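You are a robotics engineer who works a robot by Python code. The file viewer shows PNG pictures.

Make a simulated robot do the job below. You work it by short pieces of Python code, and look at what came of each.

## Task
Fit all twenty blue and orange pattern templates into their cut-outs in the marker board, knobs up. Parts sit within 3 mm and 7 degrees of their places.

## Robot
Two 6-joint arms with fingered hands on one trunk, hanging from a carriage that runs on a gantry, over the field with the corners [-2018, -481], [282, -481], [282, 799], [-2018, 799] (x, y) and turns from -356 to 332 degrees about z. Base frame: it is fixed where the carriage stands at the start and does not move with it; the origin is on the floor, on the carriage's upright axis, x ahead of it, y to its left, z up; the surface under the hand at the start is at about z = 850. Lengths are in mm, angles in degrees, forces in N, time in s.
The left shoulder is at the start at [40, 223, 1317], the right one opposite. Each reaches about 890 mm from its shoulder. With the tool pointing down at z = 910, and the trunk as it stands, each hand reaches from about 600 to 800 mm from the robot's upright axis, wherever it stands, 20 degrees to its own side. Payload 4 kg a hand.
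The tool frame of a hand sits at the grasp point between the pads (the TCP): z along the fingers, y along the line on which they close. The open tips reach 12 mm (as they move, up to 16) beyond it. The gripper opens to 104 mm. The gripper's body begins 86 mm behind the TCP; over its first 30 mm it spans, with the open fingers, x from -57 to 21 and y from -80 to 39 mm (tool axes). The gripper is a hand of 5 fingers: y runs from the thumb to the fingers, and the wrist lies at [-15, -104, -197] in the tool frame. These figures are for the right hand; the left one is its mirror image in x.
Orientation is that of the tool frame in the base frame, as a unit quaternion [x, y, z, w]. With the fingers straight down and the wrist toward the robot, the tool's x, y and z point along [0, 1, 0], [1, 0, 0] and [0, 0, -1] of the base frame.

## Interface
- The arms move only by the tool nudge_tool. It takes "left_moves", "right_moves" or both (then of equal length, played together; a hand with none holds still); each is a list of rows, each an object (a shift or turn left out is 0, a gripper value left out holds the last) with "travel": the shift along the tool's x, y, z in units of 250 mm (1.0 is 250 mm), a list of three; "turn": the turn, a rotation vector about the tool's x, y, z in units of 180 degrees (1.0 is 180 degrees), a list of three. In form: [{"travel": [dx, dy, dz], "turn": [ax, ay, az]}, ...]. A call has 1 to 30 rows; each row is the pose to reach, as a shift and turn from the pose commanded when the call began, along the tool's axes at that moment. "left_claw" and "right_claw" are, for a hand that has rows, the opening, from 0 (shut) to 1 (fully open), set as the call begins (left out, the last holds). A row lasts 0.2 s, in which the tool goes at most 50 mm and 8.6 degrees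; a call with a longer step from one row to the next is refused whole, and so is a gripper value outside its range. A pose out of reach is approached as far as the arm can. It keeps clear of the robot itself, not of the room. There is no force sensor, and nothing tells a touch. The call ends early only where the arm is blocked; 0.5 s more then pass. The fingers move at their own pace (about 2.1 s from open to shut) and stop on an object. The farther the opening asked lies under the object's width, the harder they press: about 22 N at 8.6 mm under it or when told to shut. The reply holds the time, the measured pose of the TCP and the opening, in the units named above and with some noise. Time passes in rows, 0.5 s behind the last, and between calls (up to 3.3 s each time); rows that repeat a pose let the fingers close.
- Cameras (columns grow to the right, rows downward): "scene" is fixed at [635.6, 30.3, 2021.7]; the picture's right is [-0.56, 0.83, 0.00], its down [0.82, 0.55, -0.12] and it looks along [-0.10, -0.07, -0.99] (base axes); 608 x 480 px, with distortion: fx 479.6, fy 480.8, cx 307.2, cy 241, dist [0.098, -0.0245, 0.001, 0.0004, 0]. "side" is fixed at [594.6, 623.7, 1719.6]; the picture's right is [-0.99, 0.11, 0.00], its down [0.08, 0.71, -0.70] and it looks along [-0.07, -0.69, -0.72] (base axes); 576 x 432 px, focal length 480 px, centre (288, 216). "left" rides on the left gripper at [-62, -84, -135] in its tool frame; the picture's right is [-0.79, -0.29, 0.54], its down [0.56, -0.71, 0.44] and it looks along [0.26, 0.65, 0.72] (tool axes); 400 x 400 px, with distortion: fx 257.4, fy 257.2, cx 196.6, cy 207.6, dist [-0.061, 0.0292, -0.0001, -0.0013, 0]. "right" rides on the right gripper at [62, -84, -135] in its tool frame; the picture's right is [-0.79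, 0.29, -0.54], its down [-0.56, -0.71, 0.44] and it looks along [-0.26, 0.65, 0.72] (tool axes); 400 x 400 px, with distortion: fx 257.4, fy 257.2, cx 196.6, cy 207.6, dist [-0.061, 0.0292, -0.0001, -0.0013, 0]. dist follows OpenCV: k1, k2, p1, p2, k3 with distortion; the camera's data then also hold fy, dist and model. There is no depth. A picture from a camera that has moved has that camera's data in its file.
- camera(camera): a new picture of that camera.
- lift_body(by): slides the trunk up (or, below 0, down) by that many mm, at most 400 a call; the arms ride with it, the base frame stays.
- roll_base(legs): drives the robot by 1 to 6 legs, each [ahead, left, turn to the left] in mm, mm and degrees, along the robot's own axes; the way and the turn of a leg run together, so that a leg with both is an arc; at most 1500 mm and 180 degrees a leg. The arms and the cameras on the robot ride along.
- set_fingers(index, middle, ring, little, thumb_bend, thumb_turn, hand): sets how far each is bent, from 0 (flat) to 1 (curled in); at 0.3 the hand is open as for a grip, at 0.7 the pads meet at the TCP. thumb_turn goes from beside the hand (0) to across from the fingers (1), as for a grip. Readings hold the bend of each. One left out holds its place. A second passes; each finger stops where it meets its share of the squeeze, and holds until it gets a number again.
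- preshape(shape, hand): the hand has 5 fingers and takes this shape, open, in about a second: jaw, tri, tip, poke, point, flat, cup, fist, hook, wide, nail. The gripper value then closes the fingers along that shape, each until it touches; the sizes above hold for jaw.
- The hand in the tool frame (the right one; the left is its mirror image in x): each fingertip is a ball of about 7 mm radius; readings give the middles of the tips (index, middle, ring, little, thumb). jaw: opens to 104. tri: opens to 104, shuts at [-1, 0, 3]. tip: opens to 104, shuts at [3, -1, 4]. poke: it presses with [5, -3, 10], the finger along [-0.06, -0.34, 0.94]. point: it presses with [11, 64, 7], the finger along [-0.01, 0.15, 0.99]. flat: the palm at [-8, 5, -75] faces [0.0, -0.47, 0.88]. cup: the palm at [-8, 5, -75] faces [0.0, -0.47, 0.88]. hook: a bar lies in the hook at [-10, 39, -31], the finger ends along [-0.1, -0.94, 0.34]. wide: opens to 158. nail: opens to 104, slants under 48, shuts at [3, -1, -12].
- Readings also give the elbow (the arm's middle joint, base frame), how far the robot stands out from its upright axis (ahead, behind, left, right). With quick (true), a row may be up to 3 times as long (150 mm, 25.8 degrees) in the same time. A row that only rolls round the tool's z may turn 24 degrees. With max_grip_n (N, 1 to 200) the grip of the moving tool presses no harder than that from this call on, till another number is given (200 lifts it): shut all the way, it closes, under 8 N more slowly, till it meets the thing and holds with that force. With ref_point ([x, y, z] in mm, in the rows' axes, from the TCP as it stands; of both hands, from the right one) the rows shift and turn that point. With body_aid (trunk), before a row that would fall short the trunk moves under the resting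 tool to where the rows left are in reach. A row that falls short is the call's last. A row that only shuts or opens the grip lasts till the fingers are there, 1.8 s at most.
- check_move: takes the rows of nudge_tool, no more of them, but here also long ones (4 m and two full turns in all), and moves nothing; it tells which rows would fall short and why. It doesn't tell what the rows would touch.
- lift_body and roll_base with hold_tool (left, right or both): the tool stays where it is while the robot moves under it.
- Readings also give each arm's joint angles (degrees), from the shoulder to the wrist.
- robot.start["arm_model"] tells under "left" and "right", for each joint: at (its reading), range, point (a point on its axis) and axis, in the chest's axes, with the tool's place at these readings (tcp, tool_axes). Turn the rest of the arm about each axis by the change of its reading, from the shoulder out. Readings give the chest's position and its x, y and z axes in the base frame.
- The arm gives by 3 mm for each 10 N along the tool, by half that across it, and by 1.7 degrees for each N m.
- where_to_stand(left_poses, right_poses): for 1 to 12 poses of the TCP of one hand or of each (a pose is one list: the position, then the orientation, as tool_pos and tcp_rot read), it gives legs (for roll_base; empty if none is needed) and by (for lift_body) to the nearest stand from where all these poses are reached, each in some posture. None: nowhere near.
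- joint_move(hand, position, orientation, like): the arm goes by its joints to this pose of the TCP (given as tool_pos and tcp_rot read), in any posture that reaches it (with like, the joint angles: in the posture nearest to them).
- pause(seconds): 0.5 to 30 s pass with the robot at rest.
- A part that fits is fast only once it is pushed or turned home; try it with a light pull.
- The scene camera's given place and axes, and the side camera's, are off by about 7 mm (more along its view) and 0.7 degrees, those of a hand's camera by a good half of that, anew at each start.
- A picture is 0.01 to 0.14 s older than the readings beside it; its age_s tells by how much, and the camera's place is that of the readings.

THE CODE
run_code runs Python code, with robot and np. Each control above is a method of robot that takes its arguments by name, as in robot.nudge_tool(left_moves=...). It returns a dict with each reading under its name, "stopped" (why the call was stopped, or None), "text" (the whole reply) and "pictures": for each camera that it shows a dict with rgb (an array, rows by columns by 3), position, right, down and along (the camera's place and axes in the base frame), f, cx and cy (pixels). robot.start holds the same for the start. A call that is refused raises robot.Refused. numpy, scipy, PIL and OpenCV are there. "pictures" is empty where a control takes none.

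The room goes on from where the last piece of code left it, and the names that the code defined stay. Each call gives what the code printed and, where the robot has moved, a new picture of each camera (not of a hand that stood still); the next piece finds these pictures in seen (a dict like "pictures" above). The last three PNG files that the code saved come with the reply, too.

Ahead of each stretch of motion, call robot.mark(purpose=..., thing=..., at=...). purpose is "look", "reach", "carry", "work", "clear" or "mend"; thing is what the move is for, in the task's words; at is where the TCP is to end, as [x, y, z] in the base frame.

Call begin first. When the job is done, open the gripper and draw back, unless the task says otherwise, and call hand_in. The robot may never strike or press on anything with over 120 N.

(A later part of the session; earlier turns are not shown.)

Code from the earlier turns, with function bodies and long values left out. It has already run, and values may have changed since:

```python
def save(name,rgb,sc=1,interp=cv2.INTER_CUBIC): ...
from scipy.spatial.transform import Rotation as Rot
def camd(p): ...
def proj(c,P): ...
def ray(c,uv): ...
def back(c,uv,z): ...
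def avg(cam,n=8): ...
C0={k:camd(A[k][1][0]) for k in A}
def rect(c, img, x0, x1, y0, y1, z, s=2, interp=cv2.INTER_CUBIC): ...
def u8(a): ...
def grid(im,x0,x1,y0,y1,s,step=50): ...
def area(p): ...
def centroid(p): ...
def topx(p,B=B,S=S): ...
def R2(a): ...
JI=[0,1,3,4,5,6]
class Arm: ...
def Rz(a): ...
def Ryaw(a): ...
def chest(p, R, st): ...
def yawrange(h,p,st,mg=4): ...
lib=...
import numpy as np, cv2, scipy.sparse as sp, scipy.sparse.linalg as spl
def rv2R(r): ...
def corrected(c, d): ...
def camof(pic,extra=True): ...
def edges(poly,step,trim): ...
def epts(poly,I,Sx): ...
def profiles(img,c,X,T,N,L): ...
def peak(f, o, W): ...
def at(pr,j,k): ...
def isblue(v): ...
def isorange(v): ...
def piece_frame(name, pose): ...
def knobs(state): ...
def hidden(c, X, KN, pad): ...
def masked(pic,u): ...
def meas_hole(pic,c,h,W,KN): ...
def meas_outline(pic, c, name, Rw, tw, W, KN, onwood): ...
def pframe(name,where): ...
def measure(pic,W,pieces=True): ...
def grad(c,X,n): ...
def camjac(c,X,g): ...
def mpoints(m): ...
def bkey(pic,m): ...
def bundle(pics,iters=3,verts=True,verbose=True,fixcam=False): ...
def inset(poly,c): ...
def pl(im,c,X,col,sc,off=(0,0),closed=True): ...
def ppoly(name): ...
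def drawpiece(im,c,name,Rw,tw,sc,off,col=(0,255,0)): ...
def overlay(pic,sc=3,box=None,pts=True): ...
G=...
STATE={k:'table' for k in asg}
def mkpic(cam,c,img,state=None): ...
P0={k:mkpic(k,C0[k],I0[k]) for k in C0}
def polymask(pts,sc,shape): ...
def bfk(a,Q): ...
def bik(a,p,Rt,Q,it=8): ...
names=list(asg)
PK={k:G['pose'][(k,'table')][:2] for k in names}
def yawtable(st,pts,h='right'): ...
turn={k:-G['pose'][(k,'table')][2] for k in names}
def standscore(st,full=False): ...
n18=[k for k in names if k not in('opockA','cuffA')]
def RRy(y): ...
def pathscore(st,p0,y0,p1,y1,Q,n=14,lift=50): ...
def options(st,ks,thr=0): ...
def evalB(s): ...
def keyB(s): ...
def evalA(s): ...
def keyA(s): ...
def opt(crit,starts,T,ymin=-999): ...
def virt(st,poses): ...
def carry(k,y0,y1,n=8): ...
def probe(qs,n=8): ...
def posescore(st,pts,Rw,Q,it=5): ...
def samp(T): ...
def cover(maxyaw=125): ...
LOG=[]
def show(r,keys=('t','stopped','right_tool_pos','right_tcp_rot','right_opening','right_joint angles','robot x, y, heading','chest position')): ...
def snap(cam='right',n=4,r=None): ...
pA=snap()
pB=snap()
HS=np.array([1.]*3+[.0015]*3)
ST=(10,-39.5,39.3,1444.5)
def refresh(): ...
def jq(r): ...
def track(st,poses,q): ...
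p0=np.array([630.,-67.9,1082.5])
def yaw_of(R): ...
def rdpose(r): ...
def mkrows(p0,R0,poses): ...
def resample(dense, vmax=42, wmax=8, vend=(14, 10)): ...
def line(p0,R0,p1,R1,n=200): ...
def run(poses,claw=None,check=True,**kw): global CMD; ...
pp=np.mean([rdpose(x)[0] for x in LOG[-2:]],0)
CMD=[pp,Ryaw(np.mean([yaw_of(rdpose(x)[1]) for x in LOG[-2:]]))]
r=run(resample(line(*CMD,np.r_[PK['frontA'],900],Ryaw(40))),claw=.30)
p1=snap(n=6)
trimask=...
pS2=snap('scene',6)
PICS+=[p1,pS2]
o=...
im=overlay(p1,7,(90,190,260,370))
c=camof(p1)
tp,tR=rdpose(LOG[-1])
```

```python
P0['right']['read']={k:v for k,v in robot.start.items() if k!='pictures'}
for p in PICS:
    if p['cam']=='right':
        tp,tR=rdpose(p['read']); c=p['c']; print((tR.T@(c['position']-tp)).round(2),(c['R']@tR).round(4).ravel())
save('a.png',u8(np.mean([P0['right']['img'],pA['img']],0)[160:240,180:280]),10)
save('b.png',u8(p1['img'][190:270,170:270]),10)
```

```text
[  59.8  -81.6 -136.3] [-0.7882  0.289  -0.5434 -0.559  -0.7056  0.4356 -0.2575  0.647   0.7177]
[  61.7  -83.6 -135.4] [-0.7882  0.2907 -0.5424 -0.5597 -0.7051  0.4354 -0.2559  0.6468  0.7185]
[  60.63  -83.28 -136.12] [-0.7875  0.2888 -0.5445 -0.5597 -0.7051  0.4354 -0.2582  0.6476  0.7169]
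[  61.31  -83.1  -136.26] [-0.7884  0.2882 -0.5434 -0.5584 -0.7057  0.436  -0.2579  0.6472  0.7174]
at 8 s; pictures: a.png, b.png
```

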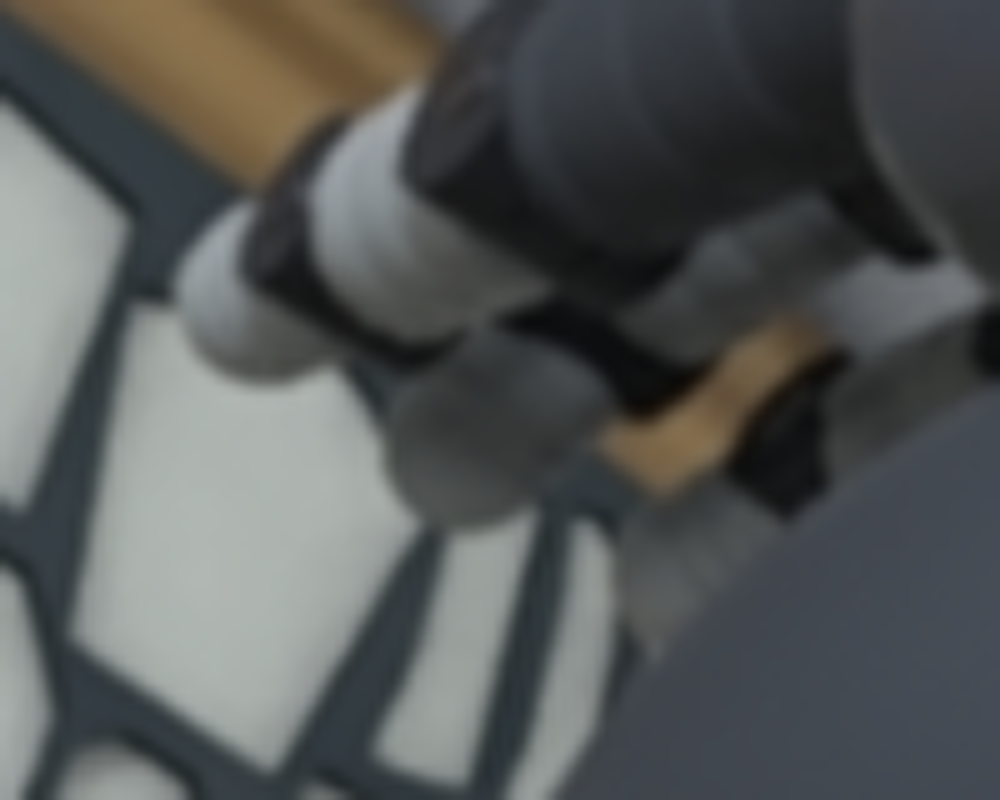

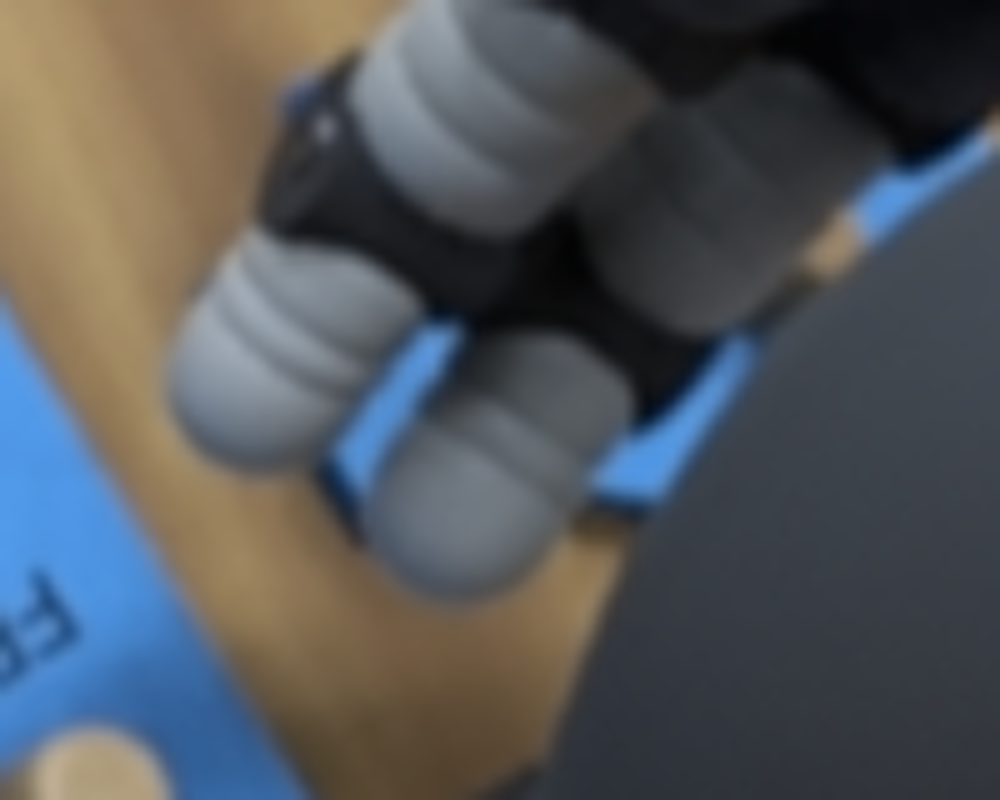

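```python
MP=np.array([62,-84,-135.]); u_,_,vt_=np.linalg.svd(np.array([[-0.7881,0.2892,-0.5434],[-0.5592,-0.7054,0.4356],[-0.2574,0.6472,0.7176]])); MR=u_@vt_
def handcam(tp,tR):
    c=dict(C0['right']); c['position']=tp+tR@MP; c['R']=MR@tR.T; return c
def toolof(c):
    # tool pose from a solved camera
    c0=corrected(handcam(np.zeros(3),np.eye(3)),G['cam']['right']); tR=c['R'].T@c0['R']; return c['position']-tR@c0['position'],tR
TIPS=[([10.9,58.1,2.8],[205.8,189.2]),([-10.4,58.7,3.4],[226.3,204.1]),([8.0,22.2,4.1],[195.9,227.3]),([-10.1,23.0,4.3],[215.1,240.4])]
lib2=lib.replace("""        J=sp.csr_matrix(""","""        c=corrected(handcam(np.zeros(3),np.eye(3)),G['cam']['right']); X=np.array([t[0] for t in TIPS],float); U=np.array([t[1] for t in TIPS])
        for nn in np.eye(2):
            u,g=grad(c,X,nn[None]); r=nr+np.arange(len(X)); nr+=len(X); res.append((u-U)@nn/.8); Jc=camjac(c,X,g)/.8
            for k in range(6): put(r,idx[('cam','right')]+k,Jc[:,k])
        if verbose and it==iters-1: print('tips',(proj(c,X)-U).round(1).tolist())
        J=sp.csr_matrix(""").replace("prior(('bias',k),G['bias'][k],.04)","prior(('bias',k),G['bias'][k],.2)")
i0=lib2.index("def meas_outline"); i1=lib2.index("def pframe")
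lib2=lib2[:i0]+r'''
def meas_outline(pic,c,name,Rw,tw,W,KN,onwood,bottom=True):
    h=G['hole'][name]; poly=G['H'][h]; px=np.linalg.norm(c['position']-tw)/c['f']
    I,Sx=edges(poly,max(1.5,2*px),max(2.2,1+2*px)); p,t,n=epts(poly,I,Sx); z=np.zeros((len(p),1))
    p=p-G['cen'][h]-G['cl']*n; N=np.c_[n,z]@Rw.T; T=np.c_[t,z]@Rw.T
    Xb=np.c_[p,z]@Rw.T+tw; X=np.c_[p,z+G['th']]@Rw.T+tw
    u,ni,o,pr,ok=profiles(pic['img'],c,X,T,N,W+4); band=((proj(c,Xb)-u)*ni).sum(1)
    orange=G['orange'][name]; f=isorange if orange else isblue
    f1=-(pr[...,0]-1.0*pr[...,2]) if orange else -(pr[...,2]-.45*pr[...,0])
    x,g,o1,j=peak(f1,o,W); k=10 if pic['cam'] in('left','right') else 6
    vi=at(pr,j,-k); vo=at(pr,j,k); r=np.arange(len(j)); fi=-f1[r,np.clip(j-k,0,len(o)-1)]; fo=-f1[r,np.clip(j+k,0,len(o)-1)]
    ok&=o1&(g>7)&f(vi)&(fo<.72*fi)
    um=u+ni*x[:,None]; ok&=~masked(pic,um)&~hidden(c,X,KN,2*px+1)
    w=np.ones(len(p))*(.8 if orange and onwood else 1)
    m=dict(kind='piece',name=name,I=I[ok],S=Sx[ok],far=np.zeros(ok.sum(),bool),u=um[ok],n=ni[ok],w=w[ok],band=band[ok])
    s=ok&(band>2)
    if bottom and s.sum()>2 and onwood and not orange:
        u,ni,o,pr,ok=profiles(pic['img'],c,Xb[s],T[s],N[s],W+4)
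        x,g,o2,j=peak(pr[...,0]-.38*pr[...,2],o,W); um=u+ni*x[:,None]; ok&=o2&(g>8)&~masked(pic,um)
        for kk,v in(('I',I[s][ok]),('S',Sx[s][ok]),('far',np.ones(ok.sum(),bool)),('u',um[ok]),('n',ni[ok]),('w',np.full(ok.sum(),.5)),('band',band[s][ok])): m[kk]=np.concatenate([m[kk],v])
    return m
'''+lib2[i1:]
open('lib.py','w').write(lib2); exec(lib2)
HS=np.array([.7]*3+[.002]*3)
for p in PICS:
    if p['cam']=='right':
        p['c']=handcam(*rdpose(p['read'])); p['sig']=HS
for W in(4,3,2,1.5):
    for p in PICS: measure(p,W)
    bundle(PICS,3,verts=W<3,verbose=W<2)
for p in PICS: print(p['cam'],p['d'][:3].round(2),np.degrees(p['d'][3:]).round(2))
print('tool by vision',toolof(camof(p1))[0].round(1),G['pose'][('frontA','table')].round(1))
G['kh']=14.; G['kr']=5.5
def drawknob(im,c,name,Rw,tw,sc,off):
    a=np.linspace(0,6.283,24); k=G['knob'][name]+G['kr']*np.c_[np.cos(a),np.sin(a)]
    pl(im,c,np.c_[k,np.full(24,G['th'])]@Rw.T+tw,(255,128,0),sc,off)
def kview(pic,name,sc=14,hw=22):
    c=camof(pic); Rw,tw=pframe(name,'table'); u=proj(c,tw+[0,0,10]).astype(int); box=(max(u[0]-hw,0),u[1]-hw,max(u[0]-hw,0)+2*hw,u[1]+hw)
    im=overlay(pic,sc,box,False); drawknob(im,c,name,Rw,tw,sc,np.array(box[:2])); return im
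save('a.png',np.vstack([np.hstack([kview(p1,'frontA'),kview(p1,'back')]),np.hstack([kview(p1,'pocket'),kview(pB,'frontA')])]))
```

```text
tips [[0.5, 0.6], [-0.1, 0.3], [-0.4, -0.8], [-0.0, -1.6]]
{'zt': '854.56+-0.73', 'hf': '4.64+-0.28', 'hd': '4.12+-0.11', 'th': '4.39+-0.25', 'cl': '0.31+-0.07'}
scene [ 2.64  2.96 -0.63] [ 0.18 -0.18  0.01] +- [1.  1.1 1. ]
side [ 1.66  0.95 -1.2 ] [0.02 0.36 0.28] +- [0.8 0.7 1. ]
right [-1.77  0.58 -1.75] [-0.54  0.12  0.47] +- [0.3 0.3 0.6]
left [-0.49 -0.08 -2.25] [ 0.17 -0.07  0.18] +- [2.  1.9 2. ]
('scene', 'hole') 2043 mad 0.07 bias [0.21 0.15]
('scene', 'o') 625 mad 0.09 bias [-0.01  0.  ]
('scene', 'b') 1082 mad 0.07 bias [0.01 0.  ]
('side', 'hole') 777 mad 0.18 bias [0.13 0.14]
('side', 'o') 588 mad 0.13 bias [0.1 0. ]
('side', 'b') 932 mad 0.12 bias [0.1 0. ]
('right', 'hole') 1494 mad 0.17 bias [0.39 0.  ]
('right', 'b') 1180 mad 0.12 bias [0.22 0.05]
('right', 'o') 386 mad 0.13 bias [0.12 0.  ]
('left', 'o') 20 mad 0.29 bias [0.18 0.  ]
('left', 'b') 4 mad 0.05 bias [0.14 0.  ]
scene [-0.  0.  0.] [-0. -0. -0.]
side [0. 0. 0.] [-0.  0. -0.]
right [ 1.37  1.01 -0.87] [-0.21 -0.03  0.07]
left [-0.08 -0.01 -0.36] [ 0.02 -0.01  0.02]
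right [ 0.87  1.42 -1.39] [-0.22 -0.06  0.08]
right [-1.43 -0.48  0.86] [ 0.1   0.14 -0.07]
scene [-0. -0. -0.] [ 0. -0.  0.]
side [-0. -0. -0.] [ 0. -0.  0.]
right [-0.81 -0.31  0.96] [ 0.1  -0.02 -0.  ]
scene [ 0. -0.  0.] [-0.  0. -0.]
tool by vision [613.8 111.1 899.2] [612.9 109.3 -80.9]
at 8 s; pictures: a.png
```

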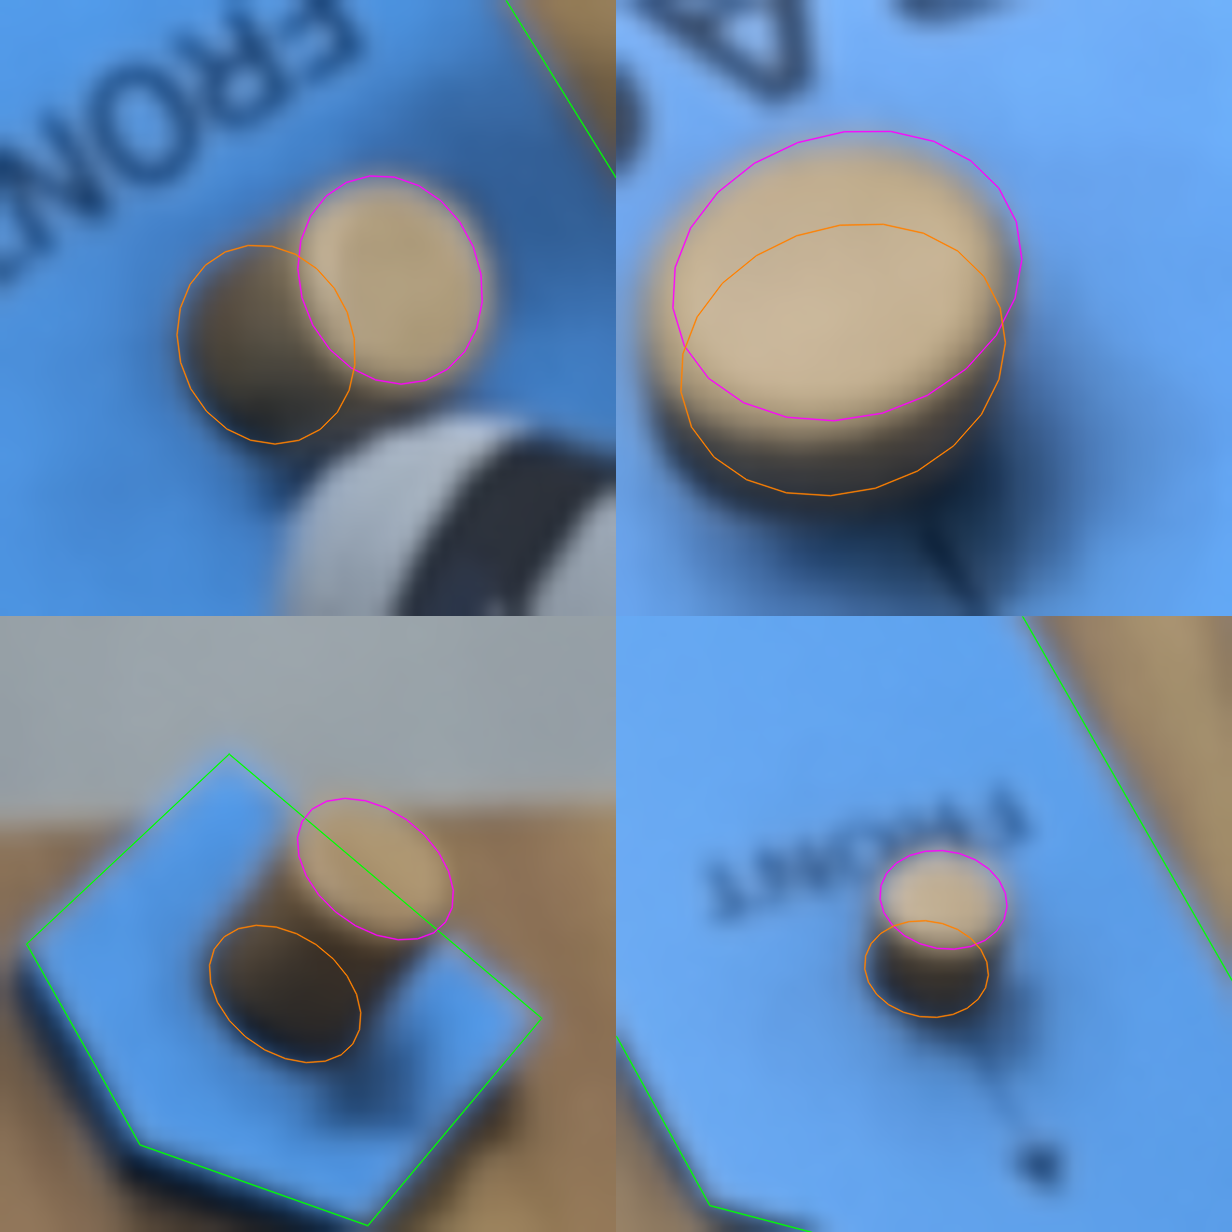

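```python
G['kr']=6.
KT=np.array([-1.6,1.2]); GH=13.5   # knob axis in the tool frame; TCP height over the plate's top
def knobxy(k,where='table'):
    p=G['pose'][(k,where)]; return p[:2]+R2(p[2])@G['knob'][k]
def grasp_target(k,pic):
    tp,tR=toolof(camof(pic)); want=np.r_[knobxy(k),G['zt']+G['th']+GH]-tR@np.r_[KT,0]
    return CMD[0]+want-tp
tg=grasp_target('frontA',p1); print(tg,CMD[0])
up=tg+[0,0,12]
r=run([(up,CMD[1]),(tg+[0,0,4],CMD[1]),(tg,CMD[1])])
p2=snap(n=4); p2['c']=handcam(*rdpose(r)); p2['sig']=HS; p2['mask']=trimask
save('a.png',overlay(p2,6,(100,170,300,370),pts=False))
```

```text
[610.46852331 108.75551731 873.30653635] [613.36929361 110.11528013 900.        ]
t 8.9 rows 3 tcp [610.2 107.3 872.6] yaw 39.9 err [-0.3 -1.5 -0.7] [-0.06  0.41 -0.05] open 31.1 stopped None
at 9 s; pictures: scene, right, side, a.png
```

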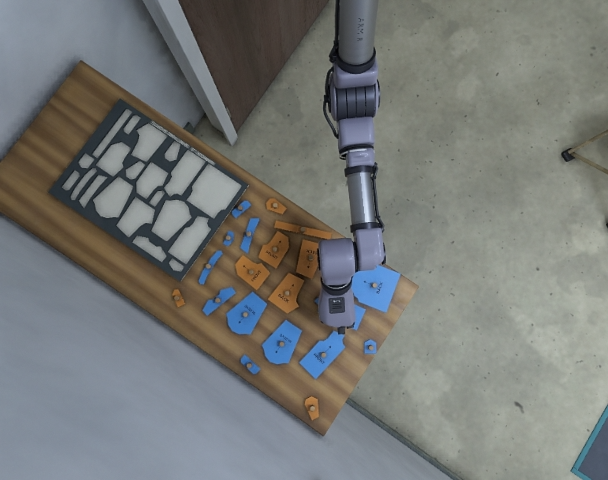

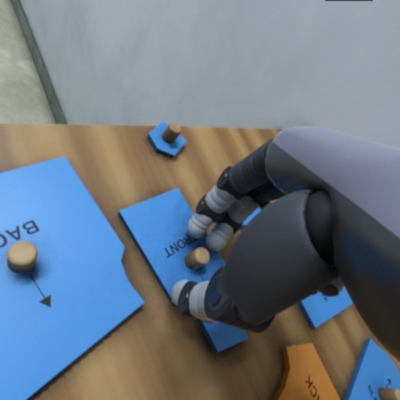

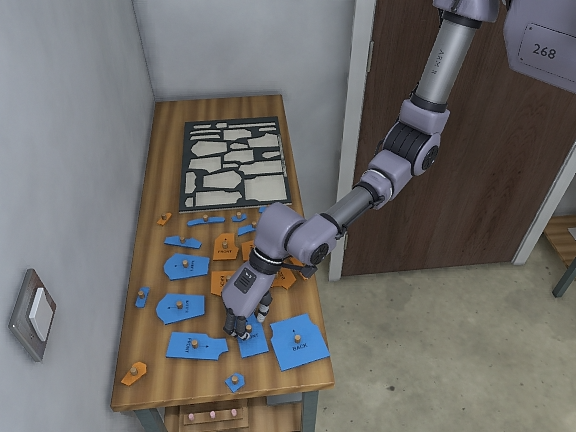

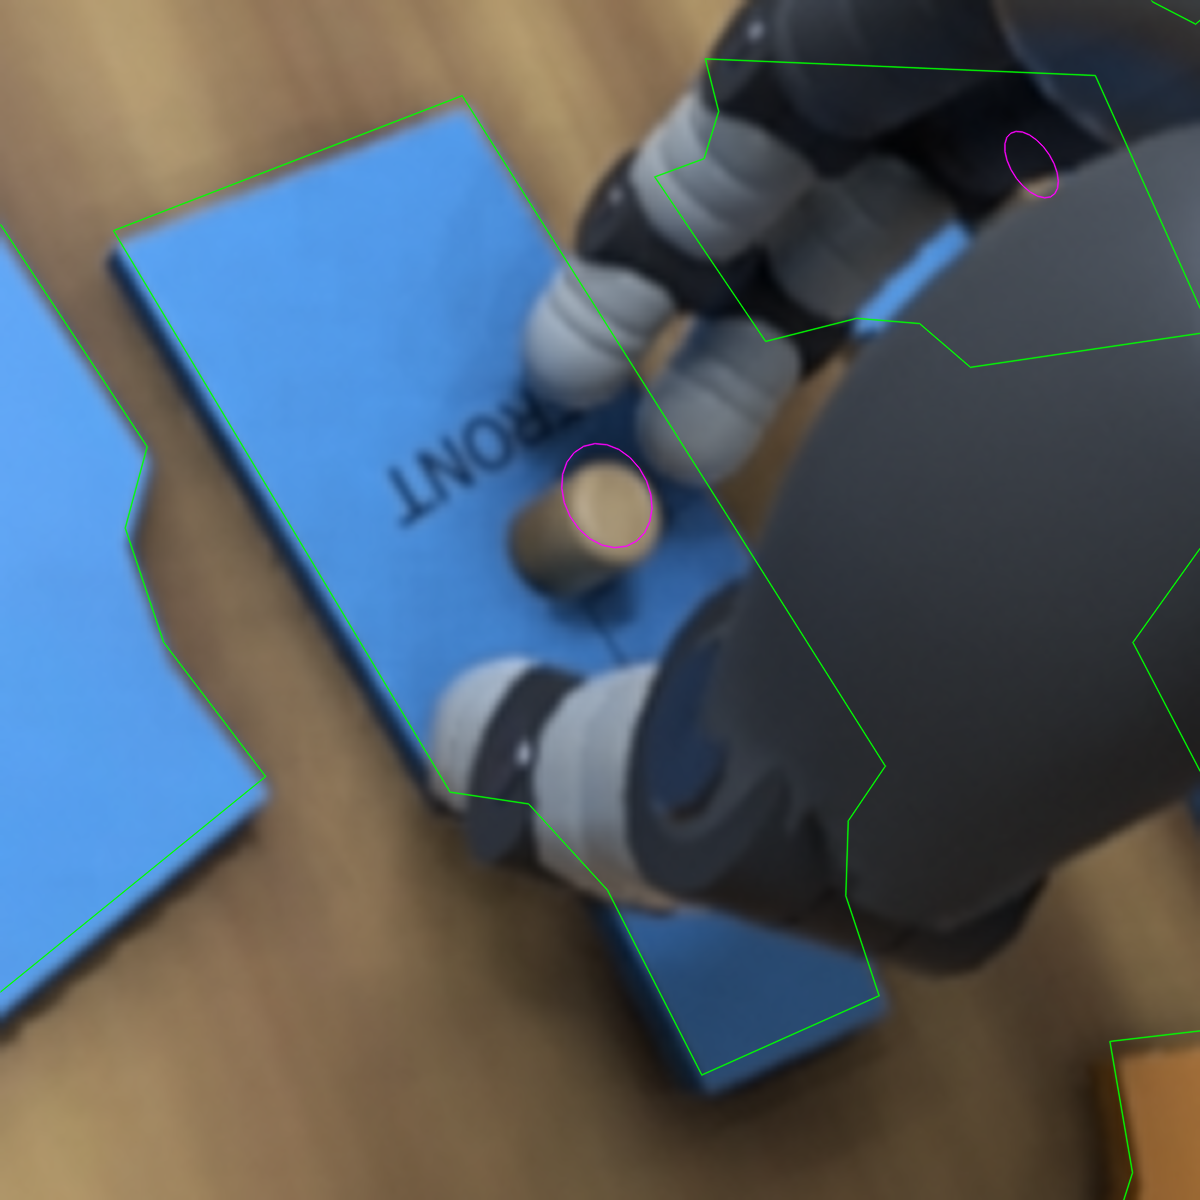

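```python
lib3=r'''
def measure(pic,W,pieces=True):
    c=camof(pic); st=pic['state']; KN=knobs(st); ms=[]
    filled={G['hole'][k] for k,v in st.items() if v=='board'}
    for h in G['H']:
        if h in filled or h in pic.get('skip',()): continue
        q=c['R']@(np.r_[G['cen'][h],G['zt']]-c['position'])
        if q[2]<20 or np.hypot(q[0],q[1])>1.6*q[2]+60: continue
        m=meas_hole(pic,c,h,W,KN)
        if len(m['I'])>2: ms.append(m)
    for k,v in st.items():
        if v is None or not pieces or k in pic.get('skip',()): continue
        Rw,tw=pframe(k,v); q=c['R']@(tw-c['position'])
        if q[2]<20 or np.hypot(q[0],q[1])>1.6*q[2]+60: continue
        m=meas_outline(pic,c,k,Rw,tw,W,KN,v=='table',bottom=v=='table'); m['where']=v
        if len(m['I'])>2: ms.append(m)
    pic['ms']=ms; return ms
def locate(pic,Ws=(5,4,3,2,1.5),verbose=True):
    for W in Ws:
        measure(pic,W)
        for it in range(3):
            c=camof(pic); Js=[np.diag(1/pic['sig'])]; es=[pic['d']/pic['sig']]; ee=[]
            for m in pic['ms']:
                X,_,_,_=mpoints(m); u,g=grad(c,X,m['n']); e=((u-m['u'])*m['n']).sum(1)+G['bias'][bkey(pic,m)][m['far'].astype(int)]
                s=.3/m['w']*max(1,W/2); w=1/s/np.sqrt(1+(e/(1.5*s))**2); Js.append(camjac(c,X,g)*w[:,None]); es.append(e*w); ee.append(e)
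            J=np.vstack(Js); pic['d']=pic['d']-np.linalg.lstsq(J,np.concatenate(es),rcond=None)[0]
    ee=np.concatenate(ee) if ee else np.zeros(1); tp,tR=toolof(camof(pic))
    if verbose: print(' located: n',len(ee),'mad %.2f'%(1.48*np.median(np.abs(ee))),'tool',tp.round(2),'yaw %.2f'%yaw_of(tR),'tilt',np.degrees(-tR[:2,2]).round(2),'minus cmd',(tp-pic['cmd'][0]).round(2),'%.2f'%((yaw_of(tR)-yaw_of(pic['cmd'][1])+180)%360-180))
    return tp,tR
def fitpiece(pic,name,Rw,tw,sig,Ws=(5,4,3,2,1.5),onwood=False,pivot=None,verbose=True):
    # free pose of one template, with priors (shift mm, turn deg) about the given pose; turns are about the pivot (template frame)
    c=camof(pic); pv=np.r_[G['knob'][name],G['th']+9.5] if pivot is None else pivot; sig=np.r_[sig[:3],np.radians(sig[3:])]
    R0=Rw.copy(); c0=tw+Rw@pv; d=np.zeros(6); h=G['hole'][name]; bk=(pic['cam'],'o' if G['orange'][name] else 'b')
    for W in Ws:
        KN=np.vstack([knobs({k:v for k,v in pic['state'].items() if k!=name}),tw+Rw@np.r_[G['knob'][name],G['th']]])
        m=meas_outline(pic,c,name,Rw,tw,W,KN,onwood,bottom=False); p,t,n=epts(G['H'][h],m['I'],m['S']); L=np.c_[p-G['cen'][h]-G['cl']*n,np.full(len(p),G['th'])]
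        for it in range(3):
            X=L@Rw.T+tw; u,g=grad(c,X,m['n']); e=((u-m['u'])*m['n']).sum(1)+G['bias'][bk][0]
            s=.3*max(1,W/2); w=1/s/np.sqrt(1+(e/(1.5*s))**2)
            J=np.vstack([np.c_[g,np.cross(X-(c0+d[:3]),g)]*w[:,None],np.diag(1/sig)])
            d=d-np.linalg.lstsq(J,np.r_[e*w,d/sig],rcond=None)[0]; Rw=rv2R(d[3:])@R0; tw=c0+d[:3]-Rw@pv
    sd=np.sqrt(np.diag(np.linalg.inv(J.T@J))); m['e']=e; pic['held']=(name,Rw,tw,m)
    if verbose: print(' piece',name,'n',len(e),'mad %.2f'%(1.48*np.median(np.abs(e))),'moved',d[:3].round(2),np.degrees(d[3:]).round(2),'sd',sd[:3].round(2),np.degrees(sd[3:]).round(2))
    return Rw,tw
def hsnap(mask,n=4,state=None):
    pic=snap('right',n)
    if state is not None: pic['state']=dict(state)
    pic['cmd']=[CMD[0].copy(),CMD[1].copy()]; pic['c']=handcam(*rdpose(LOG[-1])); pic['sig']=np.array([1.2]*3+[.004]*3); pic['mask']=mask
    return pic
def view(pic,sc=5,box=(80,150,320,390),pts=True):
    im=overlay(pic,sc,box,pts); off=np.array(box[:2])
    if 'held' in pic:
        name,Rw,tw,m=pic['held']; drawpiece(im,camof(pic),name,Rw,tw,sc,off,(255,255,255))
        if pts:
            for u in (m['u']-off+.5)*sc-.5: cv2.circle(im,(int(round(u[0])),int(round(u[1]))),2,(255,0,0),-1)
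    return im
'''
open('lib3.py','w').write(lib3); exec(lib3)
p2['cmd']=[CMD[0].copy(),CMD[1].copy()]; p2['sig']=np.array([1.2]*3+[.004]*3)
tp,tR=locate(p2)
print('knob in tool',(tR.T@(np.r_[knobxy('frontA'),G['zt']+G['th']]-tp)).round(2))
p1['cmd']=LOG[-2]['cmd']; print(toolof(camof(p1))[0]-p1['cmd'][0])
```

```text
located: n 483 mad 0.14 tool [610.71 109.03 872.27] yaw 39.99 tilt [ 0.31 -0.12] minus cmd [ 0.24  0.28 -1.04] -0.01
knob in tool [-1.27  1.88 13.31]
[ 0.47648769  1.00014937 -0.84485816]
at 9 s; pictures: none, as the robot has not moved
```

```python
r=run([tuple(CMD)],claw=0,check=False,max_grip_n=12); print(r['right_fingertips'],r['right_bend'])
STATE['frontA']=None
p3=hsnap(None)
save('a.png',u8(p3['img']),3)
```

```text
t 10.8 rows 1 tcp [610.1 107.3 872.7] yaw 39.9 err [-0.4 -1.5 -0.6] [-0.06  0.41 -0.05] open 4.2 stopped None
[[6.1, 7.1, 3.8], [-8.9, 9.2, 4.5], [-26.1, -6.7, -60.0], [-41.7, -9.8, -64.7], [-0.2, -10.1, 3.0]] [0.7, 0.69, 0.98, 0.99, 0.68, 1.0]
at 11 s; pictures: scene, right, side, a.png
```

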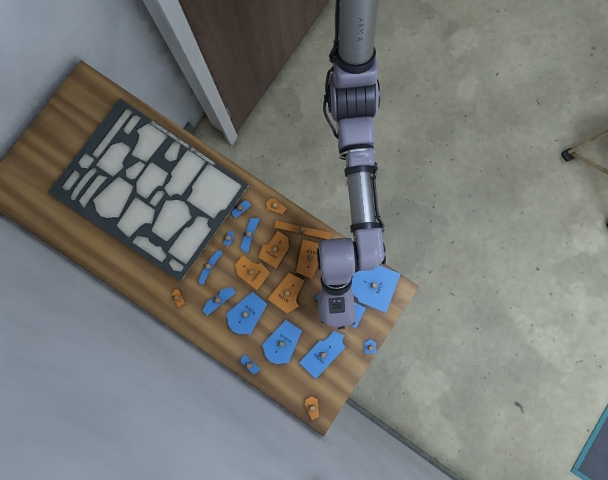

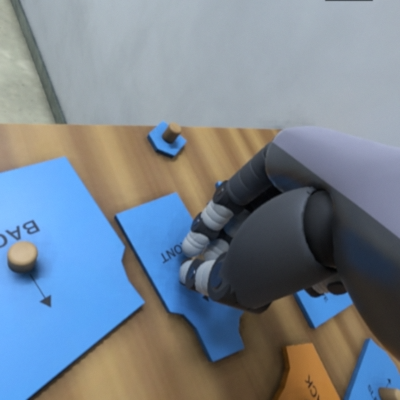

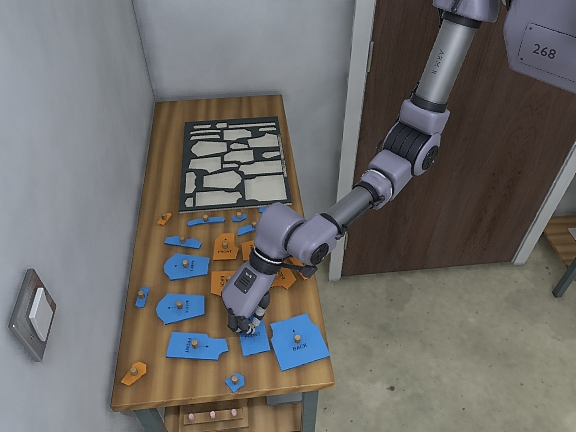

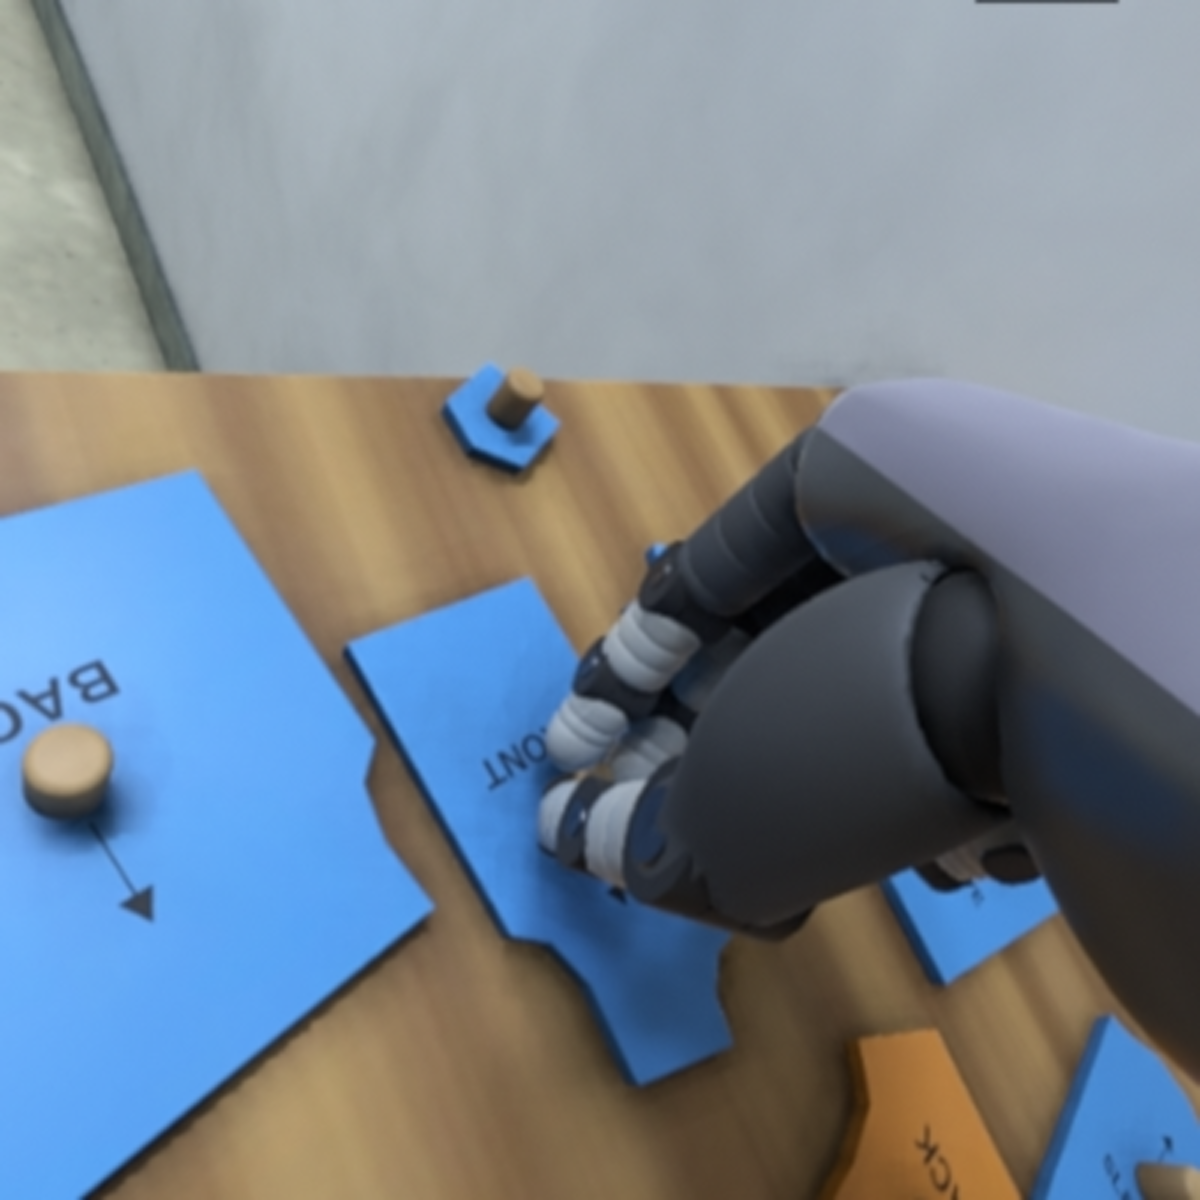

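```python
shutmask=polymask([(535,745),(570,660),(640,560),(690,525),(830,370),(1200,370),(1200,1200),(1130,1060),(1030,900),(930,905),(880,890),(800,950),(720,945),(615,905),(530,850),(528,795),(555,775)],3,(400,400))
p3['mask']=shutmask
tp,tR=locate(p3)
Rw,tw=fitpiece(p3,'frontA',*pframe('frontA','table'),np.array([3,3,2,6,6,6.]),Ws=(10,8,6,4,3,2,1.5),onwood=True)
print('knob base in tool',(tR.T@(tw+Rw@[0,0,G['th']]-tp)).round(2),'normal in tool',(tR.T@Rw[:,2]).round(3))
p=ppoly('frontA'); print('underside heights',((np.c_[p,0*p[:,0]]@Rw.T+tw)[:,2]-G['zt']).round(1))
save('a.png',view(p3,6,(90,170,290,380)))
```

```text
located: n 326 mad 0.13 tool [610.57 109.04 872.4 ] yaw 39.99 tilt [ 0.25 -0.14] minus cmd [ 0.11  0.29 -0.91] -0.01
 piece frontA n 141 mad 0.05 moved [-4.81 -2.83  0.03] [ 0.   -0.39 -1.65] sd [0.05 0.08 0.08] [0.14 0.14 0.09]
knob base in tool [-0.48 -3.49 13.42] normal in tool [ 0.009 -0.007 -1.   ]
underside heights [ 0.2 -0.2 -0.1 -0.1 -0.1 -0.   0.1  0.2  0.2  0.3]
at 11 s; pictures: a.png
```

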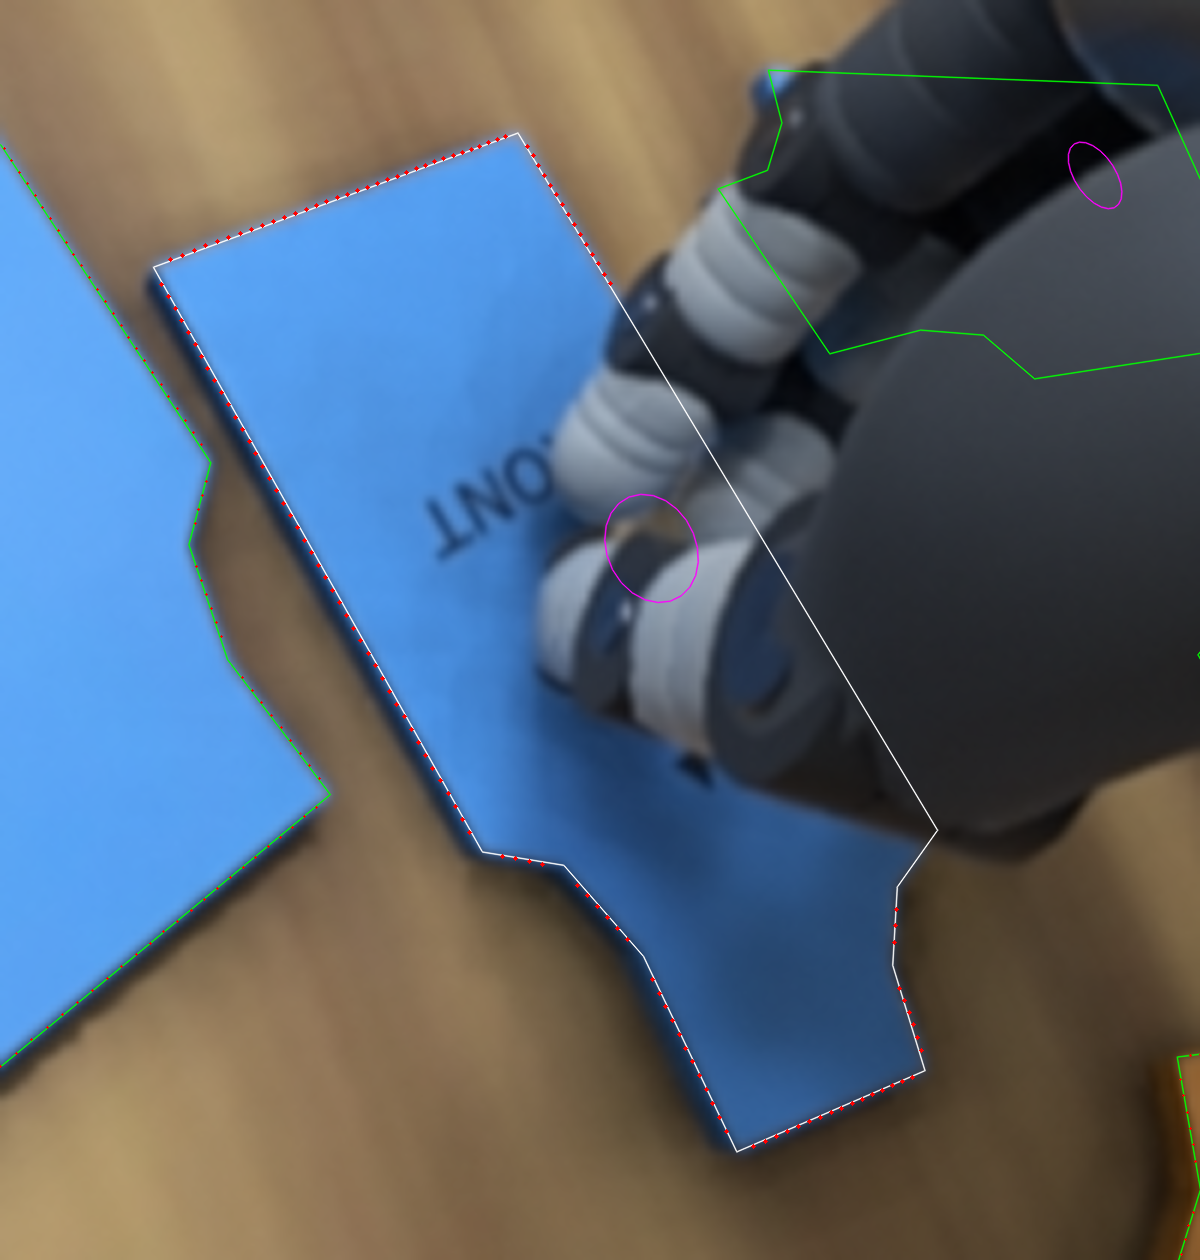

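```python
def tipview(pic,r,sc,box,tool=None):
    c=camof(pic); im=u8(cv2.resize(pic['img'][box[1]:box[3],box[0]:box[2]],None,fx=sc,fy=sc,interpolation=cv2.INTER_CUBIC)).copy()
    tp,tR=tool or toolof(c)
    for t in np.array(r['right_fingertips'])[[0,1,4]]:
        X=tp+tR@t; u=(proj(c,X)-box[:2]+.5)*sc; cv2.circle(im,(int(u[0]),int(u[1])),int(sc*7*c['f']/((X-c['position'])@c['R'][2])),(255,0,0),1)
    return im
box=(165,225,245,305); im=tipview(p3,LOG[-1],9,box); c=camof(p3); drawpiece(im,c,'frontA',Rw,tw,9,np.array(box[:2])); drawknob(im,c,'frontA',Rw,tw,9,np.array(box[:2]))
im2=tipview(p2,LOG[-2],9,(160,215,240,315))
sd=snap('side',8); box=(215,285,285,365); im3=tipview(sd,LOG[-1],10,box,(tp,tR)); drawpiece(im3,camof(sd),'frontA',Rw,tw,10,np.array(box[:2]))
save('a.png',np.hstack([im,im2[:720]])); save('b.png',np.hstack([im3,u8(cv2.resize(sd['img'][box[1]:box[3],box[0]:box[2]],None,fx=10,fy=10,interpolation=cv2.INTER_CUBIC)*1.3)]))
```

```text
at 11 s; pictures: a.png, b.png
```

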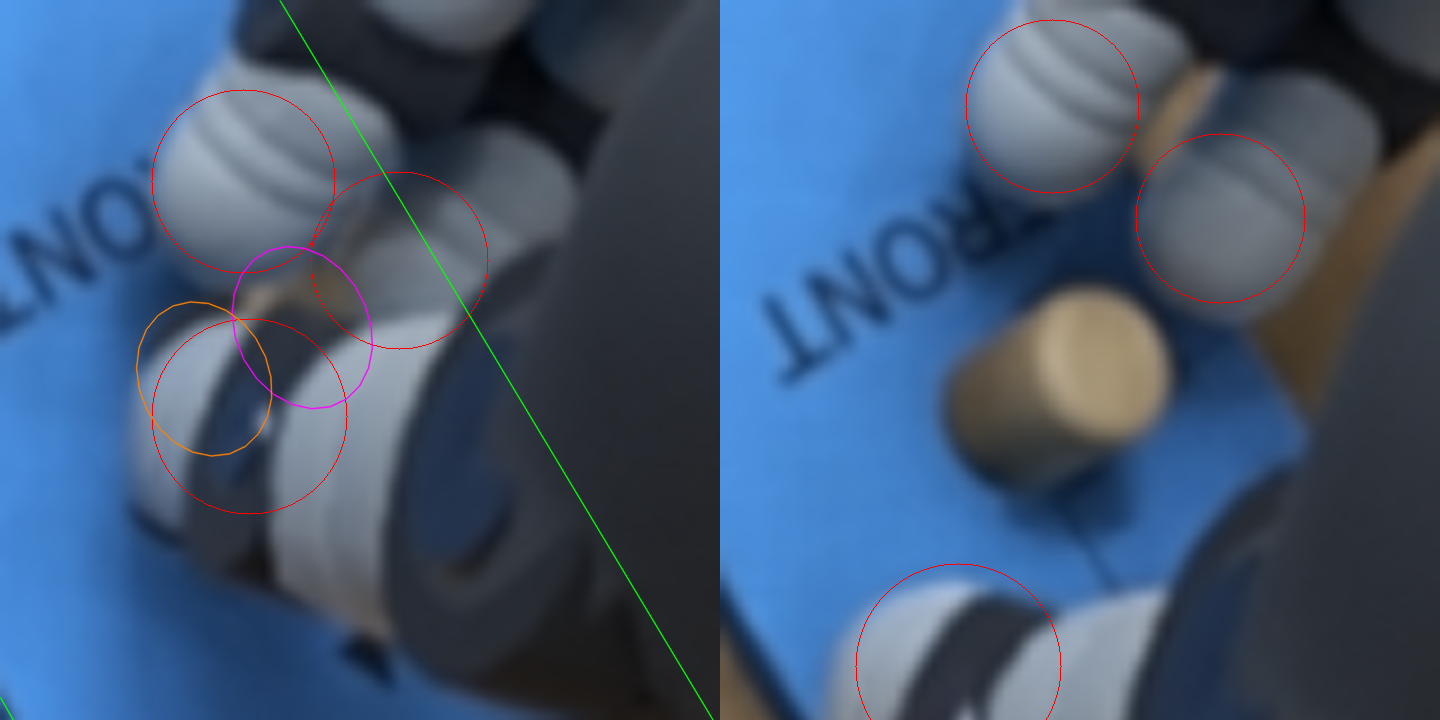

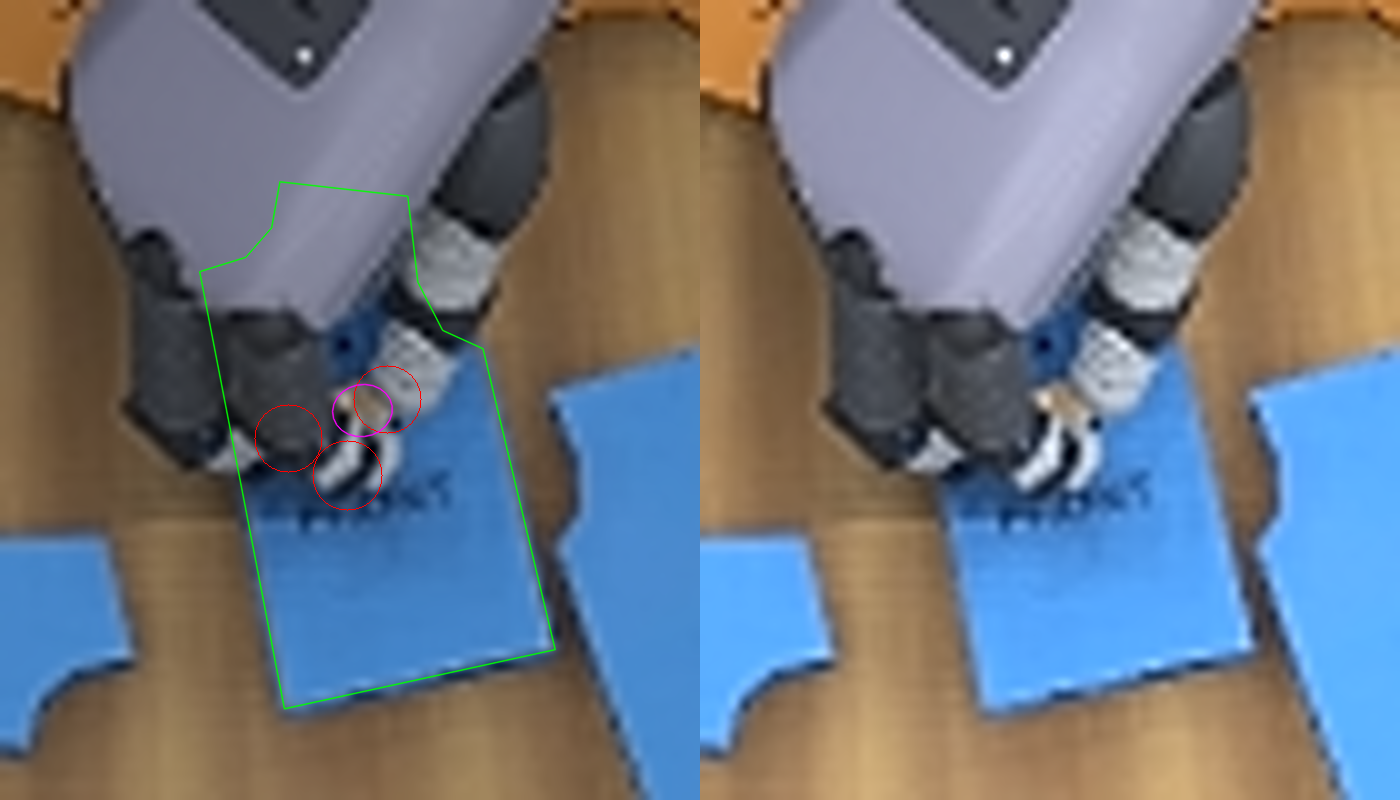

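```python
HELD=[tR.T@Rw,tR.T@(tw-tp)]   # template frame in the tool frame
def place_pose(k,h,H=None,extra=(0,0,0)):
    # tool pose that puts the held template level, h mm over the floor of its cut-out
    H=H or HELD; Rp=Rz(extra[2]); tR=Rp@H[0].T
    return np.r_[G['cen'][G['hole'][k]]+extra[:2],G['zt']+G['hf']+h]-tR@H[1],tR
pp,pR=place_pose('frontA',0); print(pp,yaw_of(pR))
robot.mark(purpose='carry',thing='blue FRONT template',at=[float(a) for a in pp])
r=run([(CMD[0]+[0,0,z],CMD[1]) for z in(6,18,34)])
p4=hsnap(shutmask); tp,tR=locate(p4)
Rw,tw=fitpiece(p4,'frontA',tR@HELD[0],tp+tR@HELD[1],np.array([1,1,1,5,5,5.]),Ws=(8,6,4,3,2,1.5),onwood=True)
print('knob base in tool',(tR.T@(tw+Rw@[0,0,G['th']]-tp)).round(2),'normal in tool',(tR.T@Rw[:,2]).round(3),r['right_fingertips'])
save('a.png',view(p4,6,(90,170,290,380)))
```

```text
[ 545.39455841 -393.20539295  876.99167851] 122.54190503413815
t 11.9 rows 3 tcp [608.4 107.8 908.5] yaw 39.9 err [-2.1 -1.   1.2] [ 0.04  0.36 -0.05] open 4.4 stopped None
 located: n 353 mad 0.11 tool [610.16 108.72 906.29] yaw 39.97 tilt [ 0.26 -0.14] minus cmd [-0.31 -0.04 -1.02] -0.03
 piece frontA n 127 mad 0.17 moved [-1.64  1.04 -1.03] [-0.81 -5.07 -1.45] sd [0.06 0.11 0.09] [0.21 0.2  0.13]
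knob base in tool [ 0.71 -3.53 14.41] normal in tool [ 0.078 -0.065 -0.995] [[6.1, 7.1, 3.8], [-8.9, 9.2, 4.5], [-27.0, -3.3, -66.7], [-43.2, -8.3, -69.6], [-0.2, -10.1, 3.0]]
at 12 s; pictures: scene, right, side, a.png
```

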